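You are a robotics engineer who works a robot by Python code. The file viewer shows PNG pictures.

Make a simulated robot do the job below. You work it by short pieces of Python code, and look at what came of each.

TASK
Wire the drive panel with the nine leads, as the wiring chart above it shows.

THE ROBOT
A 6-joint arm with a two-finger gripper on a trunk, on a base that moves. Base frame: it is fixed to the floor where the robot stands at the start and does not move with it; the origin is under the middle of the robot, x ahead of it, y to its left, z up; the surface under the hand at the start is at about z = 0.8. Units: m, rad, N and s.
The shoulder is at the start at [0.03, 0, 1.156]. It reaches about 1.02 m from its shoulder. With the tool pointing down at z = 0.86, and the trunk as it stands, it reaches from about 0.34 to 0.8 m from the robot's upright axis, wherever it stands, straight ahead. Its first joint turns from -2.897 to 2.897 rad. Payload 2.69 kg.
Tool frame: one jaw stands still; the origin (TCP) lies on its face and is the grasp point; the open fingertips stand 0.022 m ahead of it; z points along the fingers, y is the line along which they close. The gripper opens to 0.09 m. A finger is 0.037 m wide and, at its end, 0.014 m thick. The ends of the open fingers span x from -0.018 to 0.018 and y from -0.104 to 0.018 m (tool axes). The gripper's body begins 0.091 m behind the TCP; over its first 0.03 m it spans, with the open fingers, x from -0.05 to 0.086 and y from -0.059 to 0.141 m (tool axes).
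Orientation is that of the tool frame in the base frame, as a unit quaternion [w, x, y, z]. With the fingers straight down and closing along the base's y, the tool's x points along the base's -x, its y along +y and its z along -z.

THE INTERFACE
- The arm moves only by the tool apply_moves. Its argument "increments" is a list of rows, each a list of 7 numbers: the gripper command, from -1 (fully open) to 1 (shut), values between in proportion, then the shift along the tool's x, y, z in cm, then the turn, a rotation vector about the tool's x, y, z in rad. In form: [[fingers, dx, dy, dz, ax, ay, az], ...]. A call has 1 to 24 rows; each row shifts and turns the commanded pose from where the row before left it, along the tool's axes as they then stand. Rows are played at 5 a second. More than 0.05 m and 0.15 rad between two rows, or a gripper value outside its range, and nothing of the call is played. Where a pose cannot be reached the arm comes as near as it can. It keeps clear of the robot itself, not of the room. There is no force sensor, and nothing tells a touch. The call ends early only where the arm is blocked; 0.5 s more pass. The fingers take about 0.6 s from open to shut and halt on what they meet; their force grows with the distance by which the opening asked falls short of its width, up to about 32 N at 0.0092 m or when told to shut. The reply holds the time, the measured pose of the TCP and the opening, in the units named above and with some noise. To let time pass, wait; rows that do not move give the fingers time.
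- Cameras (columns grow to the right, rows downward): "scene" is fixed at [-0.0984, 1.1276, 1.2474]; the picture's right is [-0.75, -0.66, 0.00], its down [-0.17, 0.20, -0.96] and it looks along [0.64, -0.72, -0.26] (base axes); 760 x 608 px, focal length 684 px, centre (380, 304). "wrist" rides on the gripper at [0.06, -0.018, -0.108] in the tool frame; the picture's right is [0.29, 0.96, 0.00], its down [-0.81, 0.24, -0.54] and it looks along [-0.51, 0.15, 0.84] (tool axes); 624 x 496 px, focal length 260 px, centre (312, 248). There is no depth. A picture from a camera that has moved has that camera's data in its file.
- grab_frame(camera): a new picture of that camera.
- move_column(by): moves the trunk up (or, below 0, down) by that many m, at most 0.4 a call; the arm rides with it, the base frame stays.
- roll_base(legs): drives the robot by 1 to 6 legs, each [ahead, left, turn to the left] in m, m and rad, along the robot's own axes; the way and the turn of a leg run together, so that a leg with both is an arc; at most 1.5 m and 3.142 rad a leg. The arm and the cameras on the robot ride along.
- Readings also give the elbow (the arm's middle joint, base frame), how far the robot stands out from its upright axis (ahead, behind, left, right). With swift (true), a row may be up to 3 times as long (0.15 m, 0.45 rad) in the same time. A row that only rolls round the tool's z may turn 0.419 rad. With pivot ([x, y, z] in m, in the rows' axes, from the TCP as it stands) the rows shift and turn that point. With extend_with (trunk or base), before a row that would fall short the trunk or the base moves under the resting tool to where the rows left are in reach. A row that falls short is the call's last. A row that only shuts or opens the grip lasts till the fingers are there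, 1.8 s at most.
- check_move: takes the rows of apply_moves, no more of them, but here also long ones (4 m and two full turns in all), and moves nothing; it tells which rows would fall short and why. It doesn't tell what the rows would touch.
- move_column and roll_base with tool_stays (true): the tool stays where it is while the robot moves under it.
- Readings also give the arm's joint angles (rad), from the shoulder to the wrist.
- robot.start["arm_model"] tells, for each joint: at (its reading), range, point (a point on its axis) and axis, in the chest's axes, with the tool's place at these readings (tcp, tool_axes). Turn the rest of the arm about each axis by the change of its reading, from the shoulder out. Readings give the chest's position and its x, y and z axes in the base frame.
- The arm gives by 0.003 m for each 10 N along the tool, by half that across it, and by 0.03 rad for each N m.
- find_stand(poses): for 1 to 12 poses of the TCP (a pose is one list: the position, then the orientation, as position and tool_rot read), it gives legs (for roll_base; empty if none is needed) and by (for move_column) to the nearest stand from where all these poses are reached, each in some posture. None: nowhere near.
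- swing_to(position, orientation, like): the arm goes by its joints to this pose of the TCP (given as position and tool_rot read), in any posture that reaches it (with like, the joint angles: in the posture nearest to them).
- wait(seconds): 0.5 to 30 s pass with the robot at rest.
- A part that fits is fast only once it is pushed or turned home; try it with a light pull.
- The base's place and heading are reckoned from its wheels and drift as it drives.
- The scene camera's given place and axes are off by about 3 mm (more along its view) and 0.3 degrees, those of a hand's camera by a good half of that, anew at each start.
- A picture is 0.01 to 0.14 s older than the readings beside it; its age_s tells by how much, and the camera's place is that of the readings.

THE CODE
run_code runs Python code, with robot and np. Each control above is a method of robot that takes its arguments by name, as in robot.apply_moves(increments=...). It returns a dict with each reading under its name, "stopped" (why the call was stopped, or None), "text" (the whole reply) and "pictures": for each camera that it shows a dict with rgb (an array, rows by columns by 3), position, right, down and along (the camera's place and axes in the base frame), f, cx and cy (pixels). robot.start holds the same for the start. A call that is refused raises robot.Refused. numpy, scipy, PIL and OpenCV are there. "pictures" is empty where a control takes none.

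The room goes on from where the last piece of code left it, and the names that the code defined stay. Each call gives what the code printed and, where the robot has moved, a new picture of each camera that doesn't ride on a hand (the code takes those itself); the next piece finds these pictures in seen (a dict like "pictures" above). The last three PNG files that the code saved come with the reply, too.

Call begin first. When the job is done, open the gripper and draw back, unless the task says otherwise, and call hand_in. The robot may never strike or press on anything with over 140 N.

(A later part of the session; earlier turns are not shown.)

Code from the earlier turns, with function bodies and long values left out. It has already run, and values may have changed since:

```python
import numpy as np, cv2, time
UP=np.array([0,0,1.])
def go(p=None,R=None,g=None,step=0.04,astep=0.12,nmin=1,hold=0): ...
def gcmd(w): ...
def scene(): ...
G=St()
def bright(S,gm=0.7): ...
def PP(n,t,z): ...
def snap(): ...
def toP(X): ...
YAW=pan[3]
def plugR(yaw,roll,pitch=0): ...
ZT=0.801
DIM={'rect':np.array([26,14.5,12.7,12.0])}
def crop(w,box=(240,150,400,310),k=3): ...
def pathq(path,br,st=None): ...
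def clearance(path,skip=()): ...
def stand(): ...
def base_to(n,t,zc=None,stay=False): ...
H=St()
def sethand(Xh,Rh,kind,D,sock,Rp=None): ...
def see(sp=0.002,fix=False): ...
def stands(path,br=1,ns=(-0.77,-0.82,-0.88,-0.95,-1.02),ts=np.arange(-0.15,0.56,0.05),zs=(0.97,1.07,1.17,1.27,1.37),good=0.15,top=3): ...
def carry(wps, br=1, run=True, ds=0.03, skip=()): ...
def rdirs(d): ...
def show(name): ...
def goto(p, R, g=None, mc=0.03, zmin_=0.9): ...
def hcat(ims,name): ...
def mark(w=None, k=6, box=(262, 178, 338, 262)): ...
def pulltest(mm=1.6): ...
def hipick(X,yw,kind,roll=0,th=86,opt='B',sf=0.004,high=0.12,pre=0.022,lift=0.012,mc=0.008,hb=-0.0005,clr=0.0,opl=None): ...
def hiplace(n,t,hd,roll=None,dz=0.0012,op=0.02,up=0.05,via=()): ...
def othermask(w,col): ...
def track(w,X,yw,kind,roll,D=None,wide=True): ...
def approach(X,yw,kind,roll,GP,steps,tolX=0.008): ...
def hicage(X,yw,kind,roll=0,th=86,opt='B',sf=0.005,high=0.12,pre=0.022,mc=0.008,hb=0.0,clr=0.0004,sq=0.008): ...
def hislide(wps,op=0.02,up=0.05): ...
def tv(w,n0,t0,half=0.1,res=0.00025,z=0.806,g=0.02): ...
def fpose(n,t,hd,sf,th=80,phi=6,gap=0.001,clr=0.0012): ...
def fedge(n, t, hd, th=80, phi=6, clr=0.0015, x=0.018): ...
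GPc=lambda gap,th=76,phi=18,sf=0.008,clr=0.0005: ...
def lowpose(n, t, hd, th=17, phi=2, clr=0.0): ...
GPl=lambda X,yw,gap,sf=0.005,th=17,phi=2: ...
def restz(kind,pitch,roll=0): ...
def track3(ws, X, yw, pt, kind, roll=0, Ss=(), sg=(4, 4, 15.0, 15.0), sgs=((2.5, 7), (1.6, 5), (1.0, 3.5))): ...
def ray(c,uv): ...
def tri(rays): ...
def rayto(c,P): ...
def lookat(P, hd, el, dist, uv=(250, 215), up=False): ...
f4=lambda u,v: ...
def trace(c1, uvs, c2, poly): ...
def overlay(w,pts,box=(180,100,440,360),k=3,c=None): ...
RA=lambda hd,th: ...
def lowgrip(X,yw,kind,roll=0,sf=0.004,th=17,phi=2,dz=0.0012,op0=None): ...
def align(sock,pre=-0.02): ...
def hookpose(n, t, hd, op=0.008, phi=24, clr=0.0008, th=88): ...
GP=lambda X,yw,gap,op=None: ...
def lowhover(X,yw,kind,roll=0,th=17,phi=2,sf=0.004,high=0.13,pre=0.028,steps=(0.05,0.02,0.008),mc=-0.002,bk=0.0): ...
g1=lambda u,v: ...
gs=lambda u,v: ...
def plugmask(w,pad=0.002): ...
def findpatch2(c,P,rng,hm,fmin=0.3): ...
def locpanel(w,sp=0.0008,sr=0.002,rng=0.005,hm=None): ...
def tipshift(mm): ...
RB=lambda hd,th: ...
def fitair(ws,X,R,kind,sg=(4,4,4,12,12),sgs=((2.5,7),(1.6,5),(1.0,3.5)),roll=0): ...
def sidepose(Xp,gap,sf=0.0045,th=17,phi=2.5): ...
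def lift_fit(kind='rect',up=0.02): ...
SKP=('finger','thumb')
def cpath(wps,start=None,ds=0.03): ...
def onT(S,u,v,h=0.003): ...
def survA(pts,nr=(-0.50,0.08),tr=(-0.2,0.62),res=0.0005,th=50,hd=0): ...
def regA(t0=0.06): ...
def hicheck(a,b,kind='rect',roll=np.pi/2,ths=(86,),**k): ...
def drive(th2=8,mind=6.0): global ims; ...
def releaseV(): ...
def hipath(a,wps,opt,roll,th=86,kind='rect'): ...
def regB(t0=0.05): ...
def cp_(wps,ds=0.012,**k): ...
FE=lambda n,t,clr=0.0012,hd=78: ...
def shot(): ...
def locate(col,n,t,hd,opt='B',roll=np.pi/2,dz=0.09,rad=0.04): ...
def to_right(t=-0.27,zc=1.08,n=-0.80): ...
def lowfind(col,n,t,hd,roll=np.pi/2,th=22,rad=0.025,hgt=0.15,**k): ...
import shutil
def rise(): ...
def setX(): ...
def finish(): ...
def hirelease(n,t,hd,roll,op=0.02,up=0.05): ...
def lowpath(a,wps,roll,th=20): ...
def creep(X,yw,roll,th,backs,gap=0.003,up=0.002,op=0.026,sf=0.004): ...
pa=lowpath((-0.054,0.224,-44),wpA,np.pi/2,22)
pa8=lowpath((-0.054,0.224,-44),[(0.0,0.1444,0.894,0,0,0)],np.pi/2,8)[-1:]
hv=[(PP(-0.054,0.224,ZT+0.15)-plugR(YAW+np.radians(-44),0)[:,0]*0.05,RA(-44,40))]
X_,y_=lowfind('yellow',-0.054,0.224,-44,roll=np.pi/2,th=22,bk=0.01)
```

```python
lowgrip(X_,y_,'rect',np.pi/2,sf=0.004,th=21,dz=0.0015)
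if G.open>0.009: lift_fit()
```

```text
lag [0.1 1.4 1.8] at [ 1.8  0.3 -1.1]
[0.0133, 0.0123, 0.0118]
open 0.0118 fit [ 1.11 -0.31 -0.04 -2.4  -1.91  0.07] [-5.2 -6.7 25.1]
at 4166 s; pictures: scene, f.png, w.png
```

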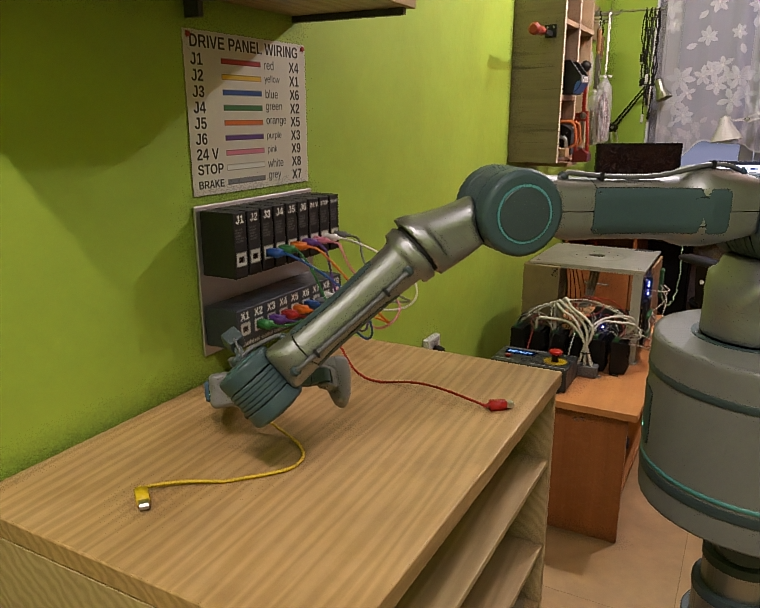

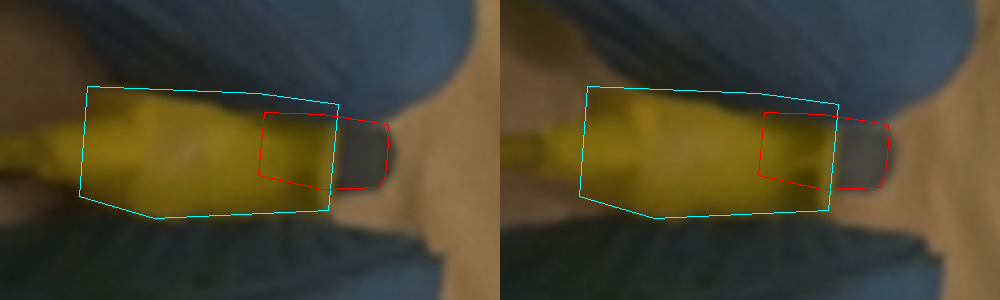

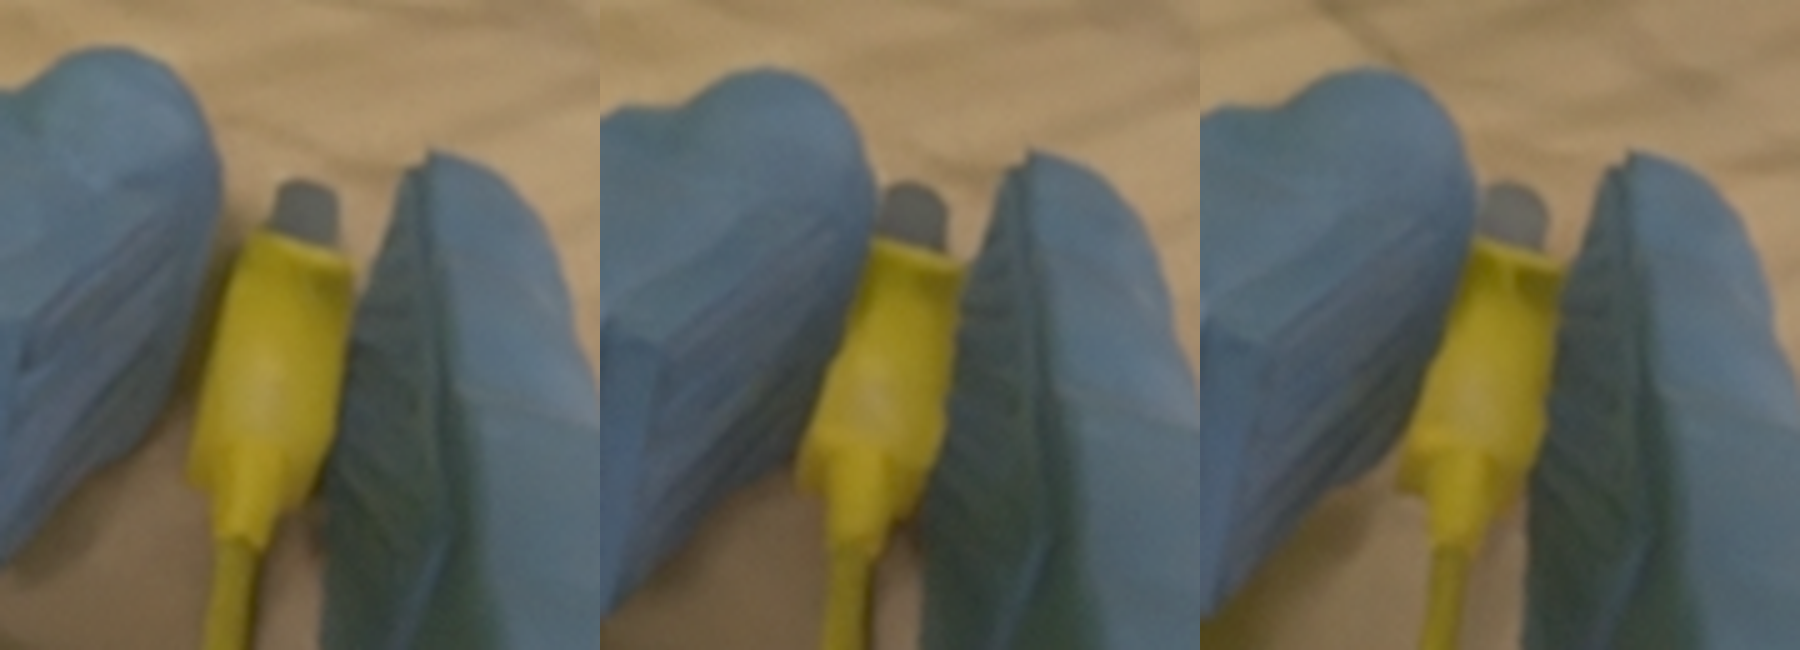

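```python
setX(); H.Wd=0.0127
carry([(-0.06,0.224,0.86,-40,90,0),(-0.075,0.20,0.92,-22,55,0),(-0.065,0.165,0.915,-5,10,0),(-0.04,0.1444,0.894,0,0,0)],skip=SKP+('block',),ds=0.012)
sethand(H.X,H.R,'rect',DIM['rect'],'X1',plugR(YAW,0)); H.Wd=0.0127
print(see(0.004,True)); print(see(0.004,True))
hcat([mark(k=4),crop(bright(H.w,0.7),(120,60,500,400),2)],'w.png')
```

```text
[-5.5 -6.2 25.3]
margin 0.46 (0.0298, 'wrist/table')
tip [-28.    1.8   0.2] lag [0.2 1.5 0.3] rot [2. 3. 7.] k 5 rms 0.08 open 0.0118
tip [-28.    1.8   0.2] lag [0.2 1.5 0.4] rot [2. 3. 7.] k 5 rms 0.08 open 0.0118
at 4172 s; pictures: scene, w.png
```

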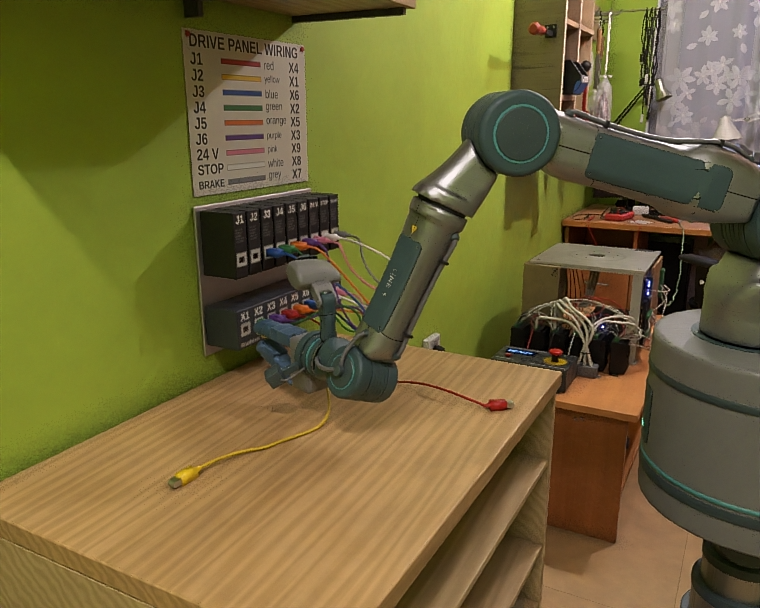

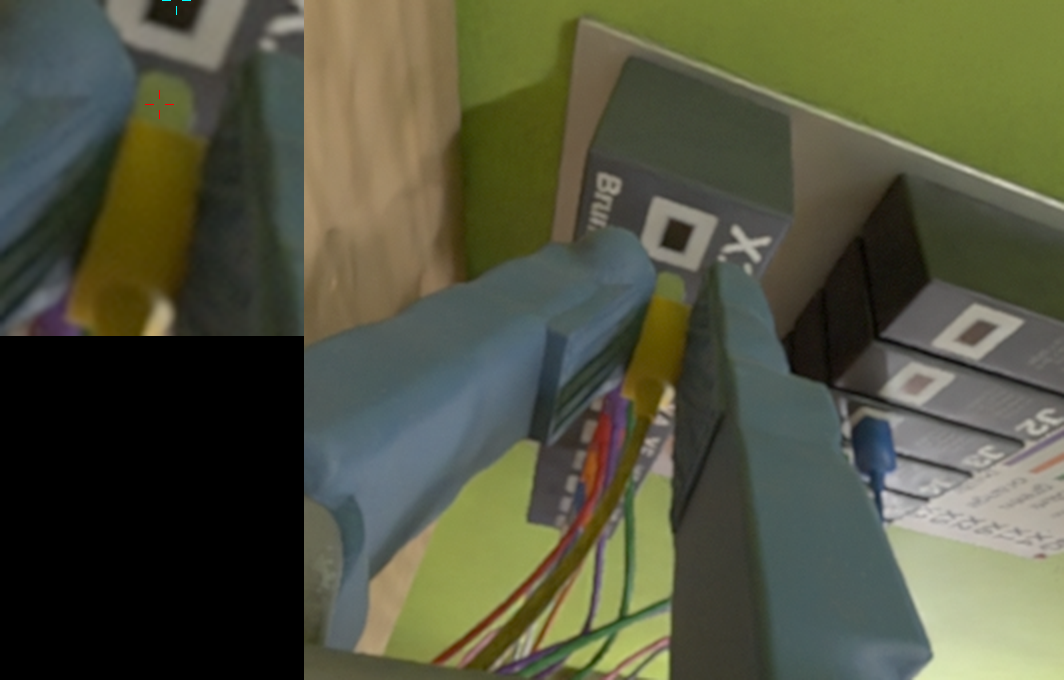

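```python
align('X1')
```

```text
tip [-19.5  -0.3   0.1] lag [-0.3  1.3  0.6] rot [2. 3. 6.] k 6 rms 0.06 open 0.0118
2 tip [-7.7 -0.6  0.6] lag [0.6 1.4 1.4] rot [1. 2. 6.] k 6 rms 0.10 open 0.0118
1 tip [-4.  -0.1  0.3] lag [1.  1.4 1.6] rot [0. 2. 6.] k 5 rms 0.07 open 0.0118
at 4176 s; pictures: scene, w.png
```

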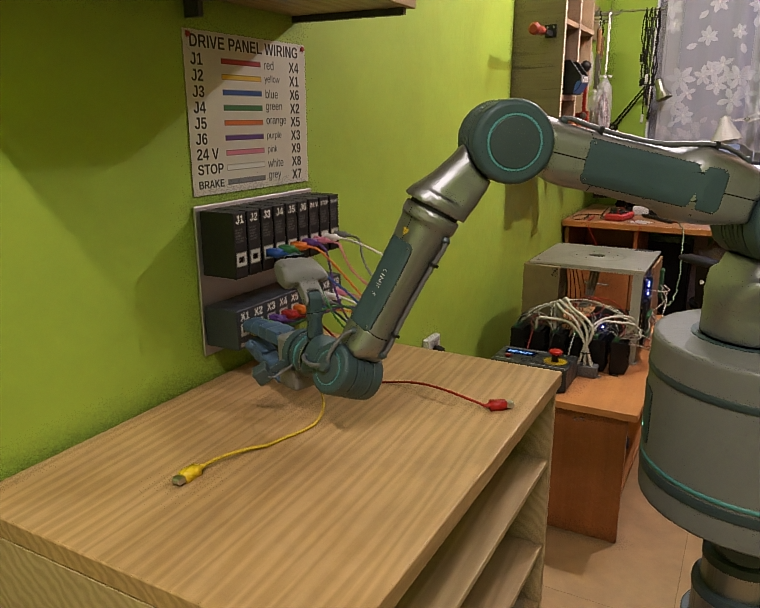

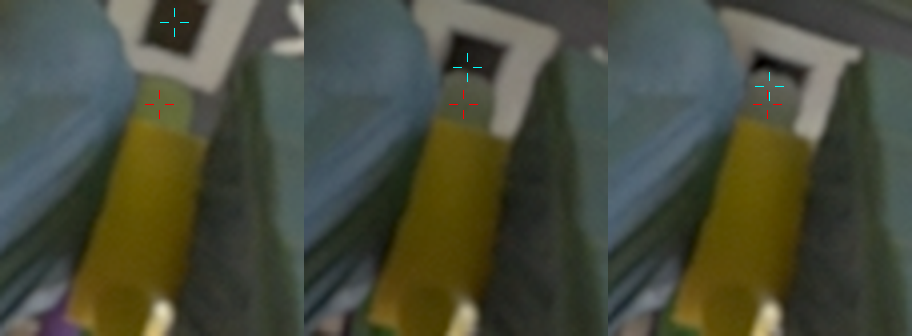

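```python
def finish(mind=6.0,rel=None):
    ok=drive(mind=mind); print(ok); shutil.copy('w.png','f.png')
    if ok and (H.lag-H.lag0)[0]<-6.5:
        d=pulltest(); print(d)
        if d<0.6: (releaseV if rel is None else rel)(); return True
    return False
print(finish(5.0))
```

```text
tip [-2.3  0.4  1. ] lag [0.6 1.9 2.3] rot [3. 2. 5.] k 5 rms 0.06 open 0.0118 dlag [-0.3  0.5  0.7] corner -9.4
tip [0.  0.3 0.2] lag [1.  1.8 1.6] rot [2. 3. 6.] k 4 rms 0.12 open 0.0118 dlag [ 0.   0.4 -0. ] corner -7.1
tip [1.2 0.4 0.7] lag [0.2 1.9 2. ] rot [1. 3. 5.] k 4 rms 0.12 open 0.0118 dlag [-0.8  0.5  0.5] corner -5.9
tip [3.1 0.3 0.8] lag [0.  1.9 2. ] rot [1. 0. 4.] k 4 rms 0.09 open 0.0118 dlag [-0.9  0.5  0.4] corner -4.0
tip [5.  0.7 0.6] lag [-0.   2.3  1.8] rot [ 1. -0.  2.] k 6 rms 0.09 open 0.0118 dlag [-1.   0.9  0.2] corner -2.1
tip [6.  0.7 0.7] lag [-1.   2.4  1.8] rot [ 0. -1.  0.] k 5 rms 0.11 open 0.0118 dlag [-1.9  1.   0.3] corner -1.0
tip [6.5 0.7 0.7] lag [-2.5  2.4  1.9] rot [ 0. -0.  0.] k 5 rms 0.11 open 0.0118 dlag [-3.5  1.   0.3] corner -0.5
tip [7.8 0.5 0.6] lag [-3.2  2.3  1.7] rot [-1. -1. -1.] k 6 rms 0.11 open 0.0118 dlag [-4.1  0.8  0.1] corner 0.8
before closing tip [7.4 0.5 0.3] lag [0.5 1.7 1.3] rot [ 1.  4. -1.] k 7 rms 0.10 open 0.0170
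closed 0.0123 0.0118 tip [7.7 0.8 0. ] lag [0.7 1.6 0.7] rot [-1. -3.  9.] k 7 rms 0.12 open 0.0118 corner -5.9
tip [7.7 0.8 0. ] lag [-0.8  1.6  0.7] rot [-1. -3.  9.] k 7 rms 0.11 open 0.0118 dlag [-1.5  0.  -0. ] corner -5.9
tip [7.7 0.8 0.1] lag [-2.3  1.7  0.9] rot [-2. -1.  8.] k 7 rms 0.11 open 0.0118 dlag [-3.   0.   0.1] corner -5.9
tip [7.8 0.8 0. ] lag [-3.7  1.7  0.9] rot [-3. -0.  7.] k 8 rms 0.13 open 0.0118 dlag [-4.4  0.   0.1] corner -5.8
tip [10.2  0.7  0. ] lag [-2.7  1.7  0.8] rot [-3.  1.  4.] k 7 rms 0.11 open 0.0118 dlag [-3.5  0.1  0.1] corner -3.3
tip [11.2  0.7  0.1] lag [-3.2  1.7  0.9] rot [-3.  0.  5.] k 7 rms 0.14 open 0.0118 dlag [-3.9  0.1  0.1] corner -2.3
tip [12.3  0.5  0.2] lag [-3.6  1.5  1. ] rot [-3.  1.  6.] k 8 rms 0.10 open 0.0118 dlag [-4.3 -0.2  0.3] corner -1.2
tip [12.3  0.6  0.2] lag [-5.1  1.5  1. ] rot [-3.  1.  6.] k 8 rms 0.10 open 0.0118 dlag [-5.8 -0.1  0.3] corner -1.2
tip [12.4  0.5  0.1] lag [-6.5  1.5  1. ] rot [-4.  1.  6.] k 8 rms 0.10 open 0.0118 dlag [-7.2 -0.2  0.2] corner -1.1
True
home 12.4, unloaded 12.5, pulled 12.4 dlag [ 1.6 -0.2  0.1]
again home 12.5
-0.00985501759467411
{'X8': 'white', 'J8': 'white', 'X7': 'grey', 'J9': 'grey', 'X9': 'pink', 'J7': 'pink', 'X6': 'blue', 'X5': 'orange', 'X4': 'red', 'X3': 'purple', 'J6': 'purple', 'J5': 'orange', 'X2': 'green', 'J4': 'green', 'J3': 'blue', 'X1': 'yellow'} [-0.0681  0.2082  0.9107]
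True
at 4200 s; pictures: scene, f.png, w.png
```

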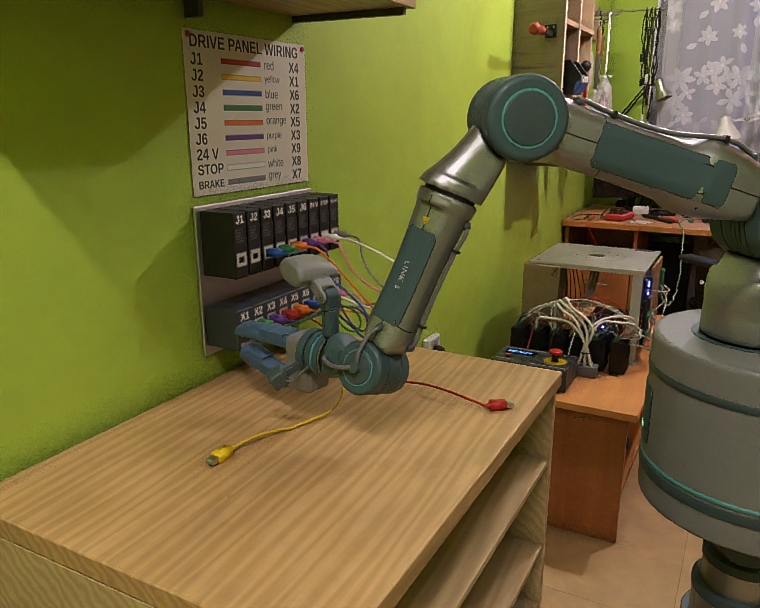

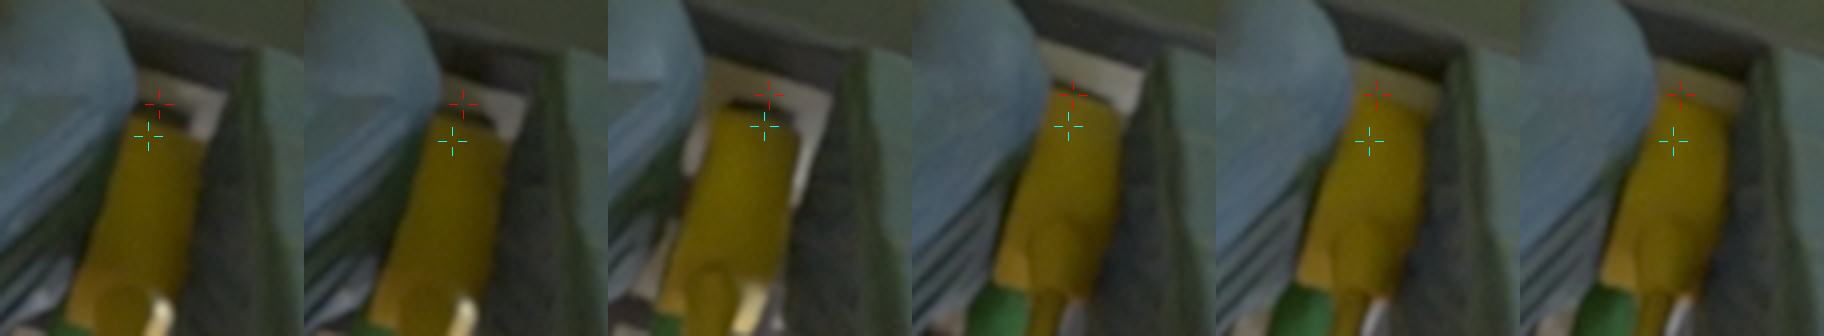

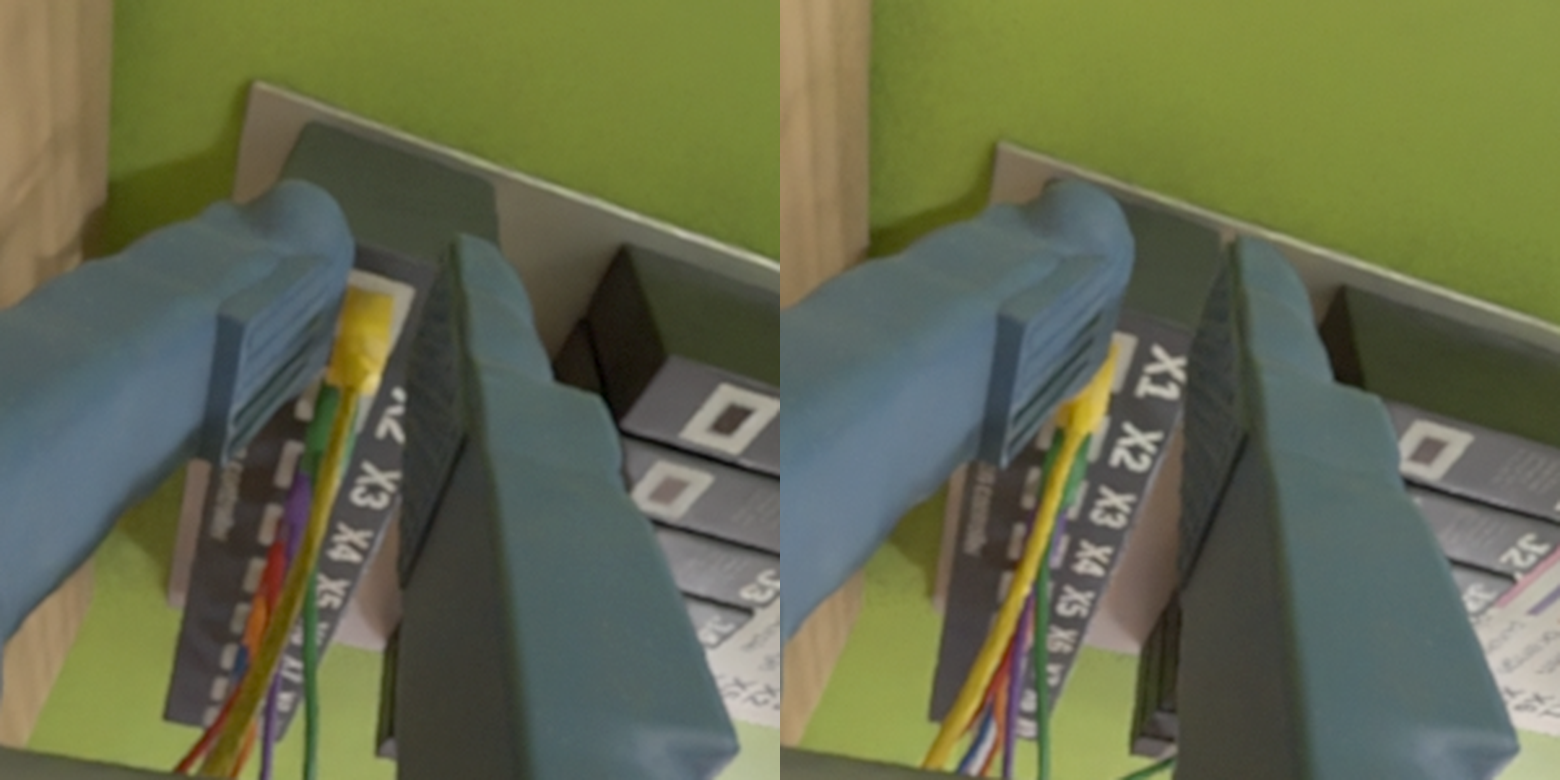

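```python
rise()
goto(PP(-0.2,0.27,1.08),RA(0,40),g=-1)
ws=survA([(-0.22,0.30,1.03),(-0.25,0.20,1.05)],nr=(-0.48,0.06),tr=(-0.05,0.6),res=0.0005,th=50,hd=15)
S=scene(); crop(S,(150,260,560,520),4).save('s.png')
```

```text
resync [0.  1.3 1.8] [1.9 0.3 0.3]
at 4210 s; pictures: scene, m.png, s.png
```

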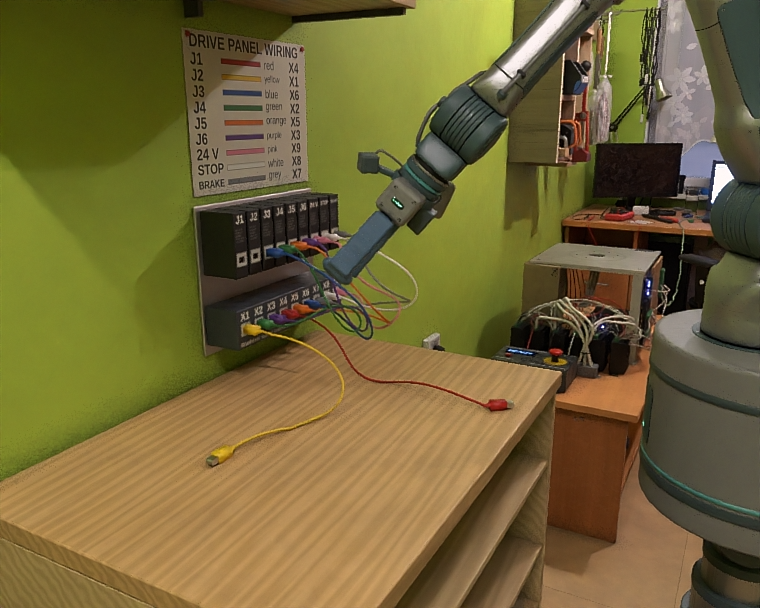

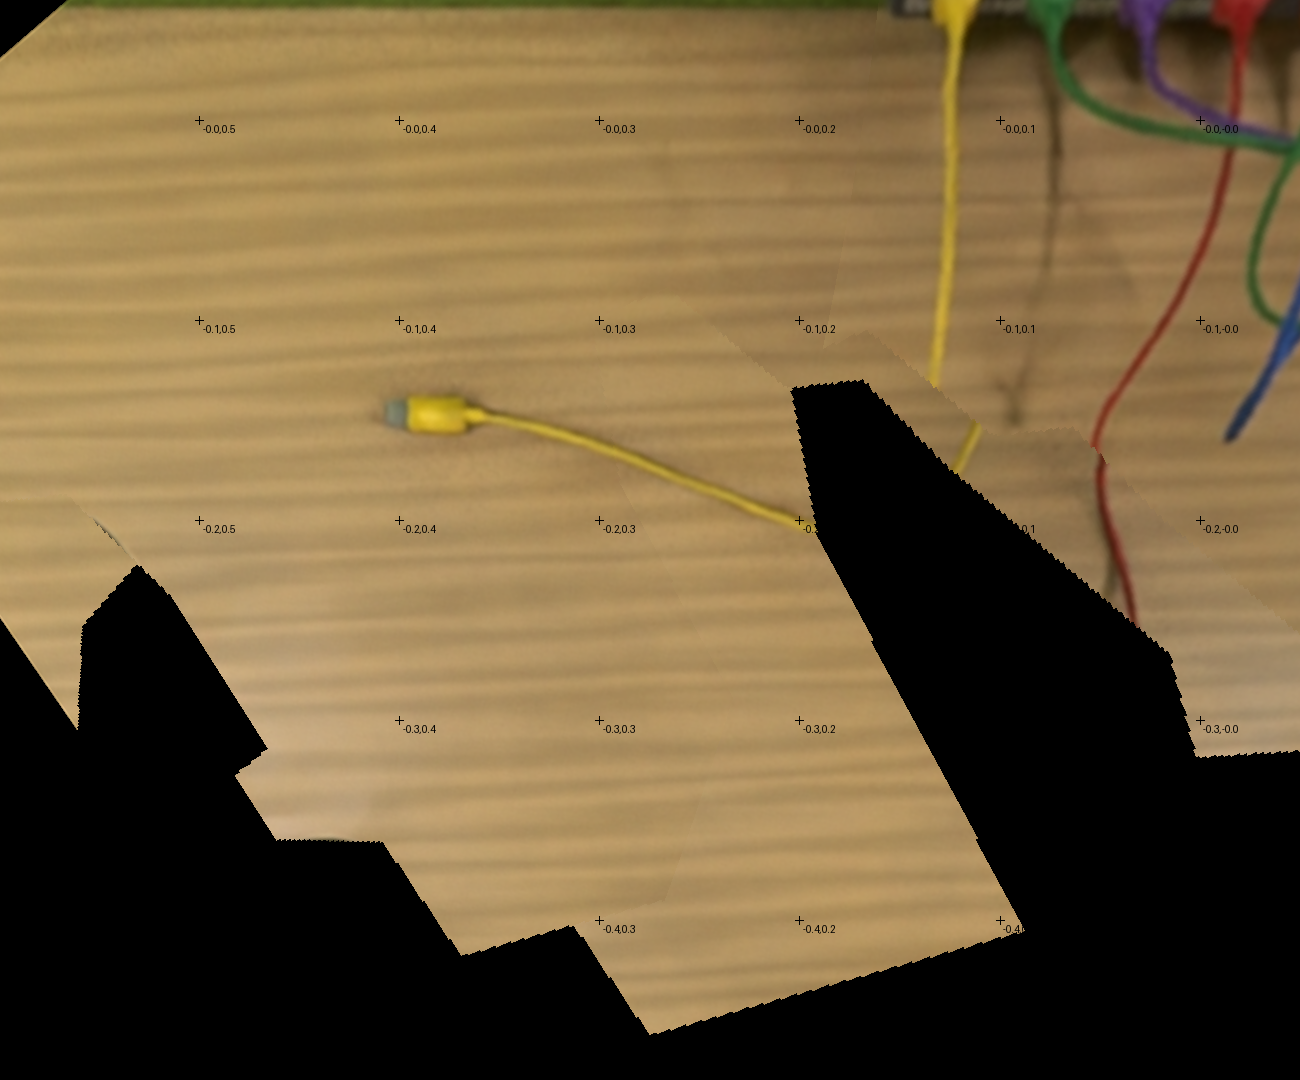

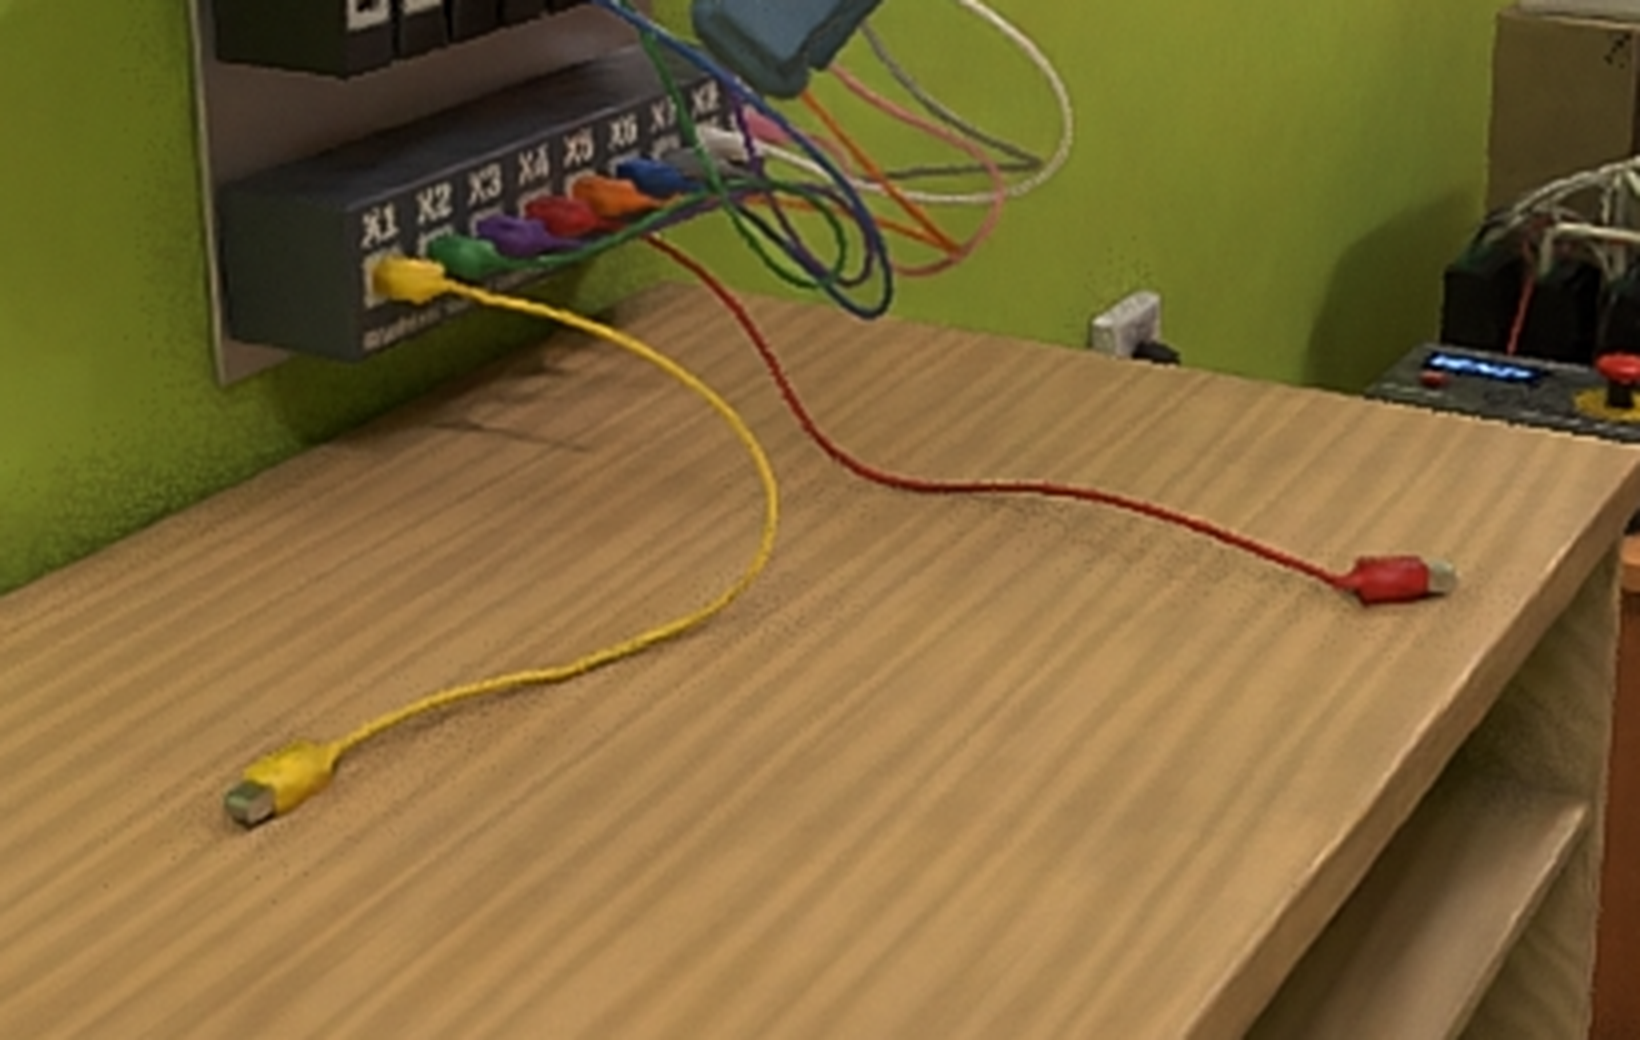

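```python
w=ws[0]; H.col='yellow'
ims=[]
for roll in (0,np.pi/2):
    Xa,ya,im,rms=track(w,PP(-0.148,0.397,ZT+0.007),YAW+np.radians(90),'rect',roll); print(roll,toP(Xa),np.degrees(ya-YAW).round(1),round(rms,2)); ims.append(im)
hcat(ims,'f.png')
wpB=[(-0.12,0.37,0.825,55,0),(-0.09,0.31,0.825,10,0),(-0.07,0.245,0.825,-35,0)]
for opt in 'AB':
    ph=hipath((-0.148,0.397,90),wpB,opt,np.pi/2)
    print(opt,pathq(ph,1)[0],clearance(ph,SKP),stands(ph))
pl=lowpath((-0.09,0.28,0),[(-0.09,0.26,0.9,0,90,0),(-0.09,0.17,1.02,0,30,0),(-0.04,0.108,1.0146,0,0,0),(0,0.108,1.0146,0,0,0)],np.pi/2,21)+lowpath((-0.09,0.28,0),[(0,0.108,1.0146,0,0,0)],np.pi/2,8)[-1:]
for t_ in (-0.1,-0.05,0.0,0.05): print(t_,[(zc,round(float(pathq(pl,1,(-0.78,t_,zc))[0]),2)) for zc in (0.98,1.05,1.1,1.2)])
```

```text
0 [-0.148   0.3938  0.8074] 88.9 0.23
1.5707963267948966 [-0.1483  0.3933  0.8083] 89.7 0.27
A -9 (0.0321, 'cam/wall') [(-1.0, (-0.77, 0.0, 1.07)), (-1.0, (-0.77, 0.0, 1.17)), (-1.0, (-0.77, 0.0, 0.97))]
B -9 (0.0442, 'block/wall') [(0.2, (-0.77, 0.0, 1.07)), (0.38, (-0.77, 0.05, 1.07)), (0.25, (-0.77, 0.05, 1.17))]
-0.1 [(0.98, 0.46), (1.05, 0.42), (1.1, 0.39), (1.2, 0.36)]
-0.05 [(0.98, 0.36), (1.05, 0.32), (1.1, 0.29), (1.2, 0.27)]
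0.0 [(0.98, 0.25), (1.05, 0.21), (1.1, 0.19), (1.2, 0.17)]
0.05 [(0.98, 0.13), (1.05, 0.1), (1.1, 0.09), (1.2, 0.07)]
at 4210 s; pictures: f.png
```

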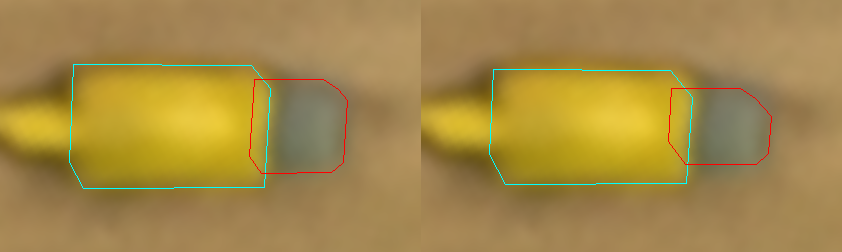

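```python
ph=hipath((-0.148,0.394,90),wpB,'B',np.pi/2)
for t_ in (0.0,0.02,0.04,0.06): print(t_,[(zc,round(float(pathq(ph,1,(-0.778,t_,zc))[0]),2),round(float(pathq(pl,1,(-0.778,t_,zc))[0]),2)) for zc in (0.98,1.02,1.06,1.1)])
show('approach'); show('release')
```

```text
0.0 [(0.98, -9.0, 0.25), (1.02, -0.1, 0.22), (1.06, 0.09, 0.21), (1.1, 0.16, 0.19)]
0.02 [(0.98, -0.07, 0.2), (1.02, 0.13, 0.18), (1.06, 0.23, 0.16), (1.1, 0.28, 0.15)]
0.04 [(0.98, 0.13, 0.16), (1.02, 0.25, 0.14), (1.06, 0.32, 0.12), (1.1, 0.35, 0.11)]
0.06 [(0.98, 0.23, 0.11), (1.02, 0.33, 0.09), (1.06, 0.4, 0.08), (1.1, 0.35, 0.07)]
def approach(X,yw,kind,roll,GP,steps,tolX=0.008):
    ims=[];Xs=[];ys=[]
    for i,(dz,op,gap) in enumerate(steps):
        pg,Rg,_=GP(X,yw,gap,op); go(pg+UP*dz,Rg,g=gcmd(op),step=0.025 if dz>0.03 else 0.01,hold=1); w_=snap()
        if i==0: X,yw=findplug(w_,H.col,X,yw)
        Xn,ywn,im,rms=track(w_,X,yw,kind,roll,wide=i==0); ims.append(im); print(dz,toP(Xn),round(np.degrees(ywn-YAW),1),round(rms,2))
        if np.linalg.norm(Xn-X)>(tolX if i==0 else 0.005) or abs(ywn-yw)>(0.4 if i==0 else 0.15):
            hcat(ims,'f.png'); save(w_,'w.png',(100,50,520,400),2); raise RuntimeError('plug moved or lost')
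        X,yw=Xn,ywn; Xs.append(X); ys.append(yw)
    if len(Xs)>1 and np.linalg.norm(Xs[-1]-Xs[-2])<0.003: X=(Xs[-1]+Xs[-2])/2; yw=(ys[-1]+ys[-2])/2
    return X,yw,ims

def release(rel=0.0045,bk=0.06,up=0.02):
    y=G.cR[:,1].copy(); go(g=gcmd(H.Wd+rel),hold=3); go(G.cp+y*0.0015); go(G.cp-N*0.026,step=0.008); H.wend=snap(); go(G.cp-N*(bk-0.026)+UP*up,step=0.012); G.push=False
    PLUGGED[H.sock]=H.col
at 4210 s; pictures: none, as the robot has not moved
```

```python
goto(PP(-0.32,0.16,1.10),RB(10,70),g=-1)
base_to(-0.78,0.10,1.06); print(stand(),toP(G.cp))
regB(0.14)
goto(PP(-0.22,0.33,1.0),RB(50,80),g=gcmd(0.06))
X,yw=locate('yellow',-0.148,0.394,90,'B',dz=0.05)
ims=[]
for roll in (0,np.pi/2):
    Xa,ya,im,rms=track(H.wl,X,yw,'rect',roll); print(roll,toP(Xa),np.degrees(ya-YAW).round(1),round(rms,2)); ims.append(im)
hcat(ims,'f.png'); hcat([crop(bright(H.wl),(150,80,450,380),3)],'w.png')
```

```text
[-0.7784  0.0967  1.0583] [-0.3106  0.3548  1.0565]
drift mm [-0.6  5.4] mrad -2.5 [10, 12] [ 0.1 -0.2 -0.1  0.6  0.1 -0.4 -0.1  0.2 -0.1 -0.1 -0.1  0.3]
  no blob
located [-0.1442  0.3928  0.8083] 88.9 0.56
0 [-0.1445  0.3938  0.8074] 89.8 0.37
1.5707963267948966 [-0.1442  0.3928  0.8083] 88.8 0.56
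at 4229 s; pictures: scene, f.png, w.png
```

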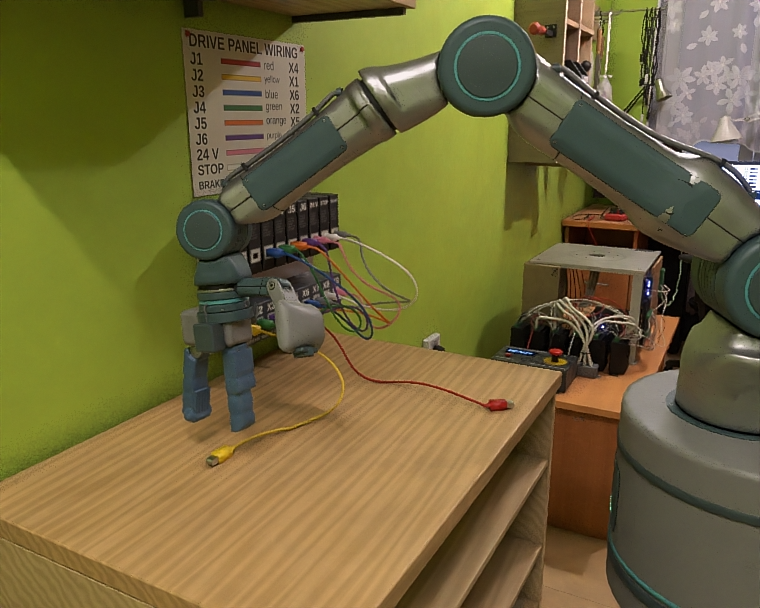

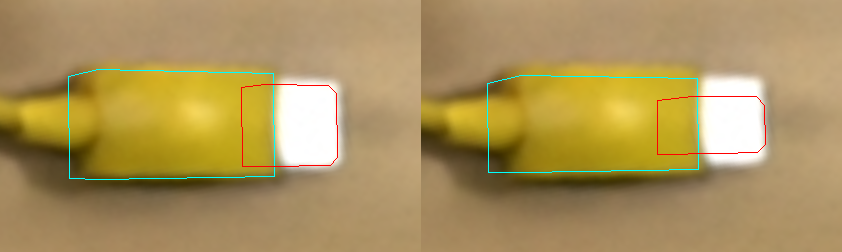

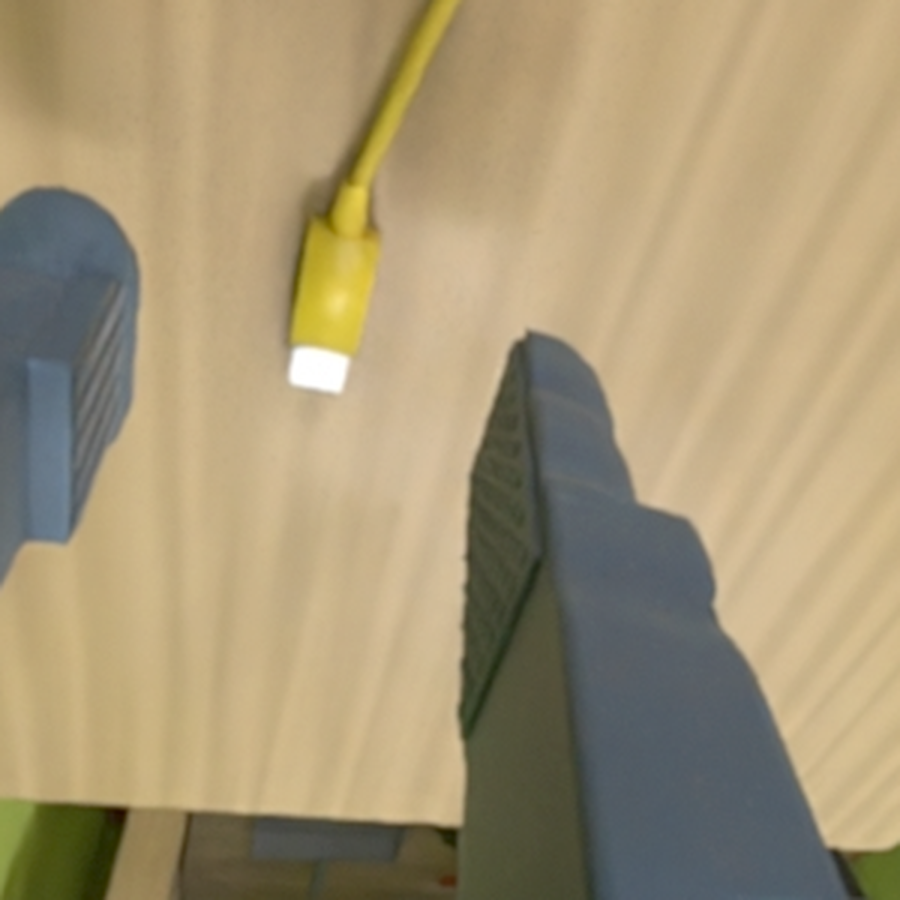

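```python
X,yw,im,rms=track(H.wl,X,yw,'rect',0)
hipick(X,yw,'rect',0,th=86,opt='B',high=0,lift=0.004)
```

```text
phi 13.2 margin 0.41 (0.0454, 'wrist/wall')
0.05 [-0.1451  0.3941  0.8074] 89.4 0.36
0.022 [-0.1446  0.3923  0.8074] 89.4 0.32
at [-0.2  0.1  1.3] [-0.4 -1.8  1.2] phi 19.1 openings [0.0165, 0.014, 0.013, 0.013]
at 4239 s; pictures: scene, f.png, w.png
```

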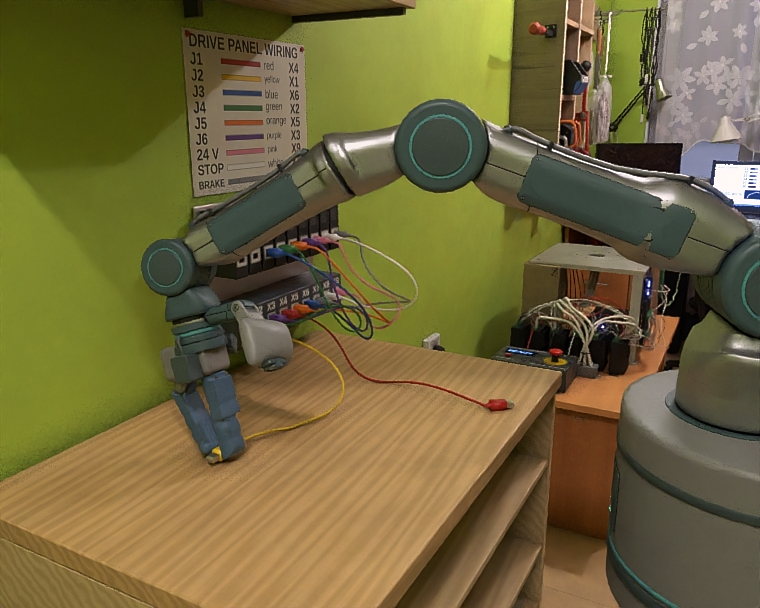

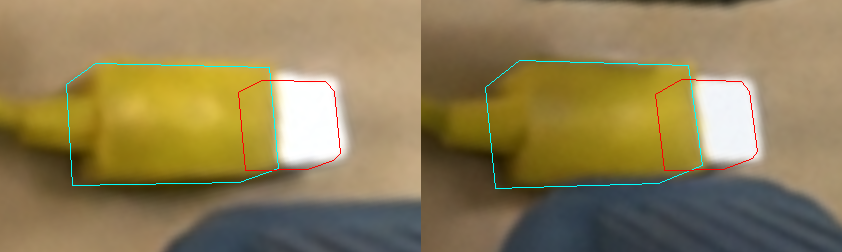

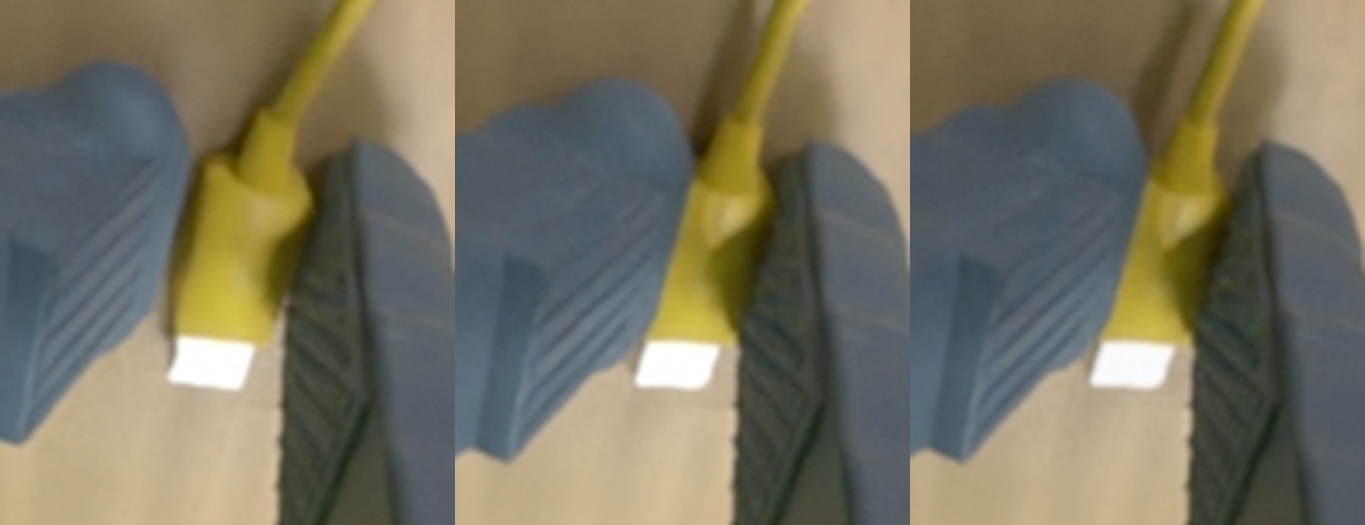

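```python
z=H.z0+0.005
cp_([(-0.11,0.378,z,62,0),(-0.08,0.345,z,32,0),(-0.06,0.30,z,0,0)],ds=0.008); w1=snap(); print(G.open)
cp_([(-0.058,0.255,z,-28,0)],ds=0.008); w2=snap(); print(G.open)
hcat([crop(bright(w_),(150,20,450,330),2.6) for w_ in (w1,w2)],'w.png')
```

```text
margin 0.61 (0.0473, 'wrist/panel')
0.013
margin 0.48 (0.0407, 'block/wall')
0.0117
at 4245 s; pictures: scene, w.png
```

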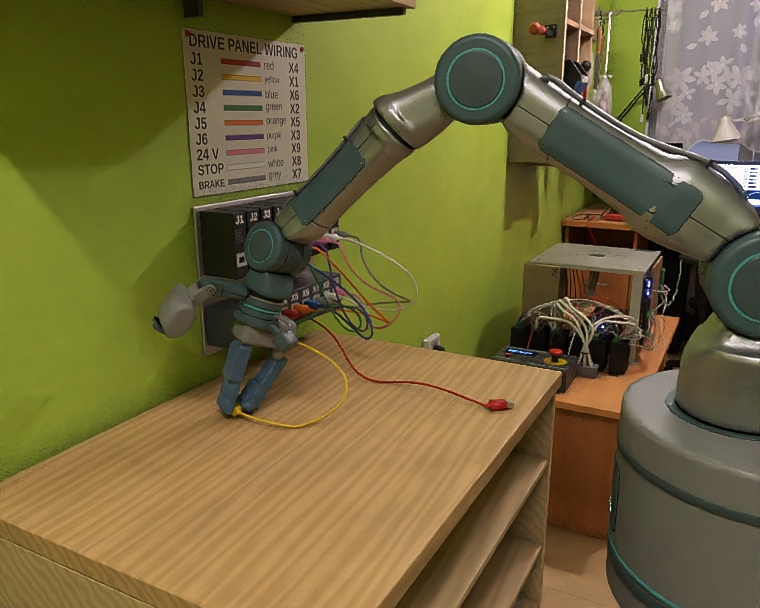

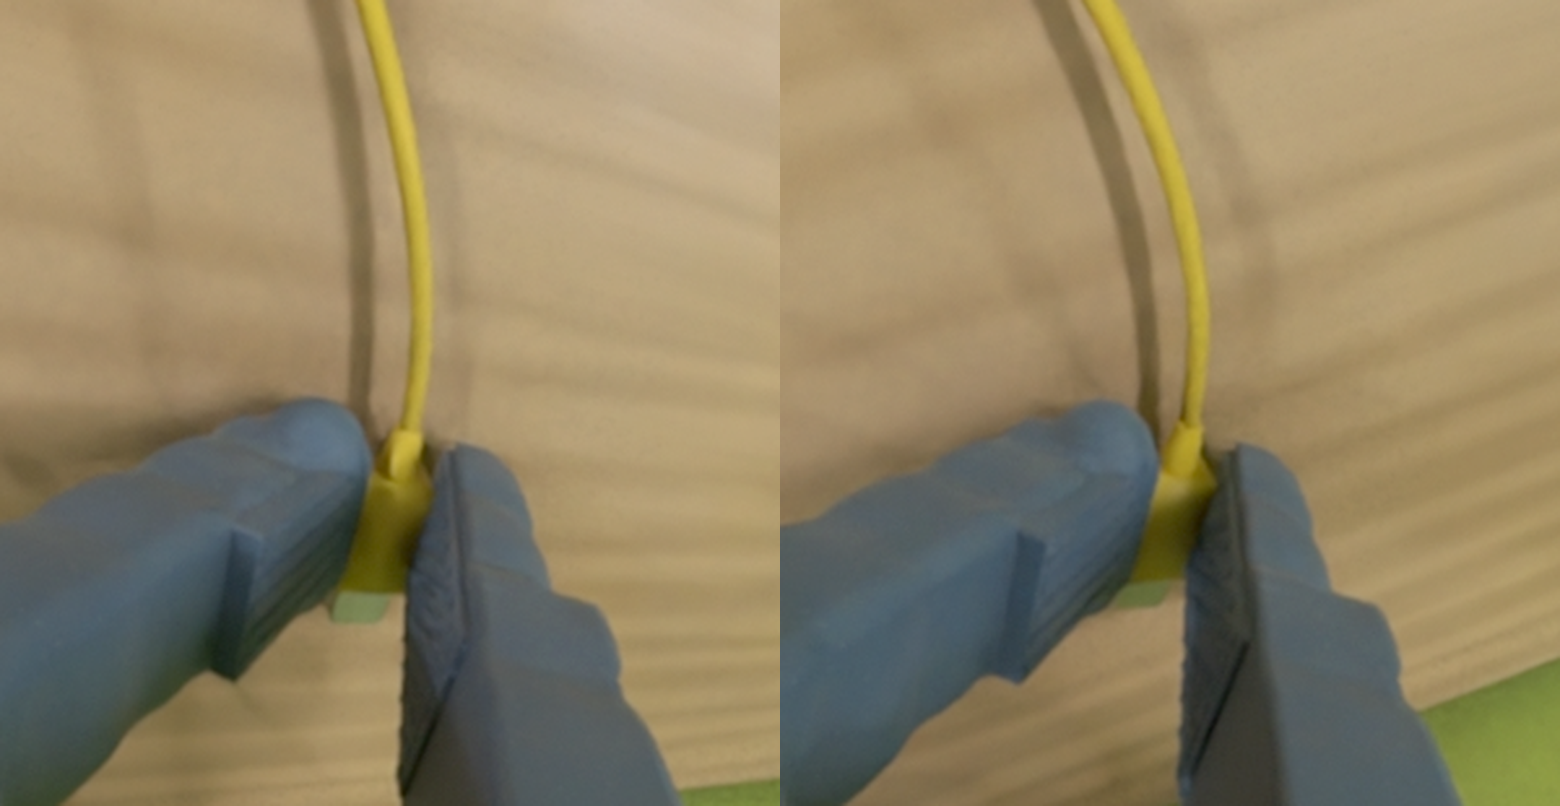

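```python
go(G.cp-UP*0.0035,step=0.002,hold=1); print(G.open)
w=hirelease(-0.06,0.27,-20,0)
```

```text
0.0117
at 4250 s; pictures: scene, s.png
```

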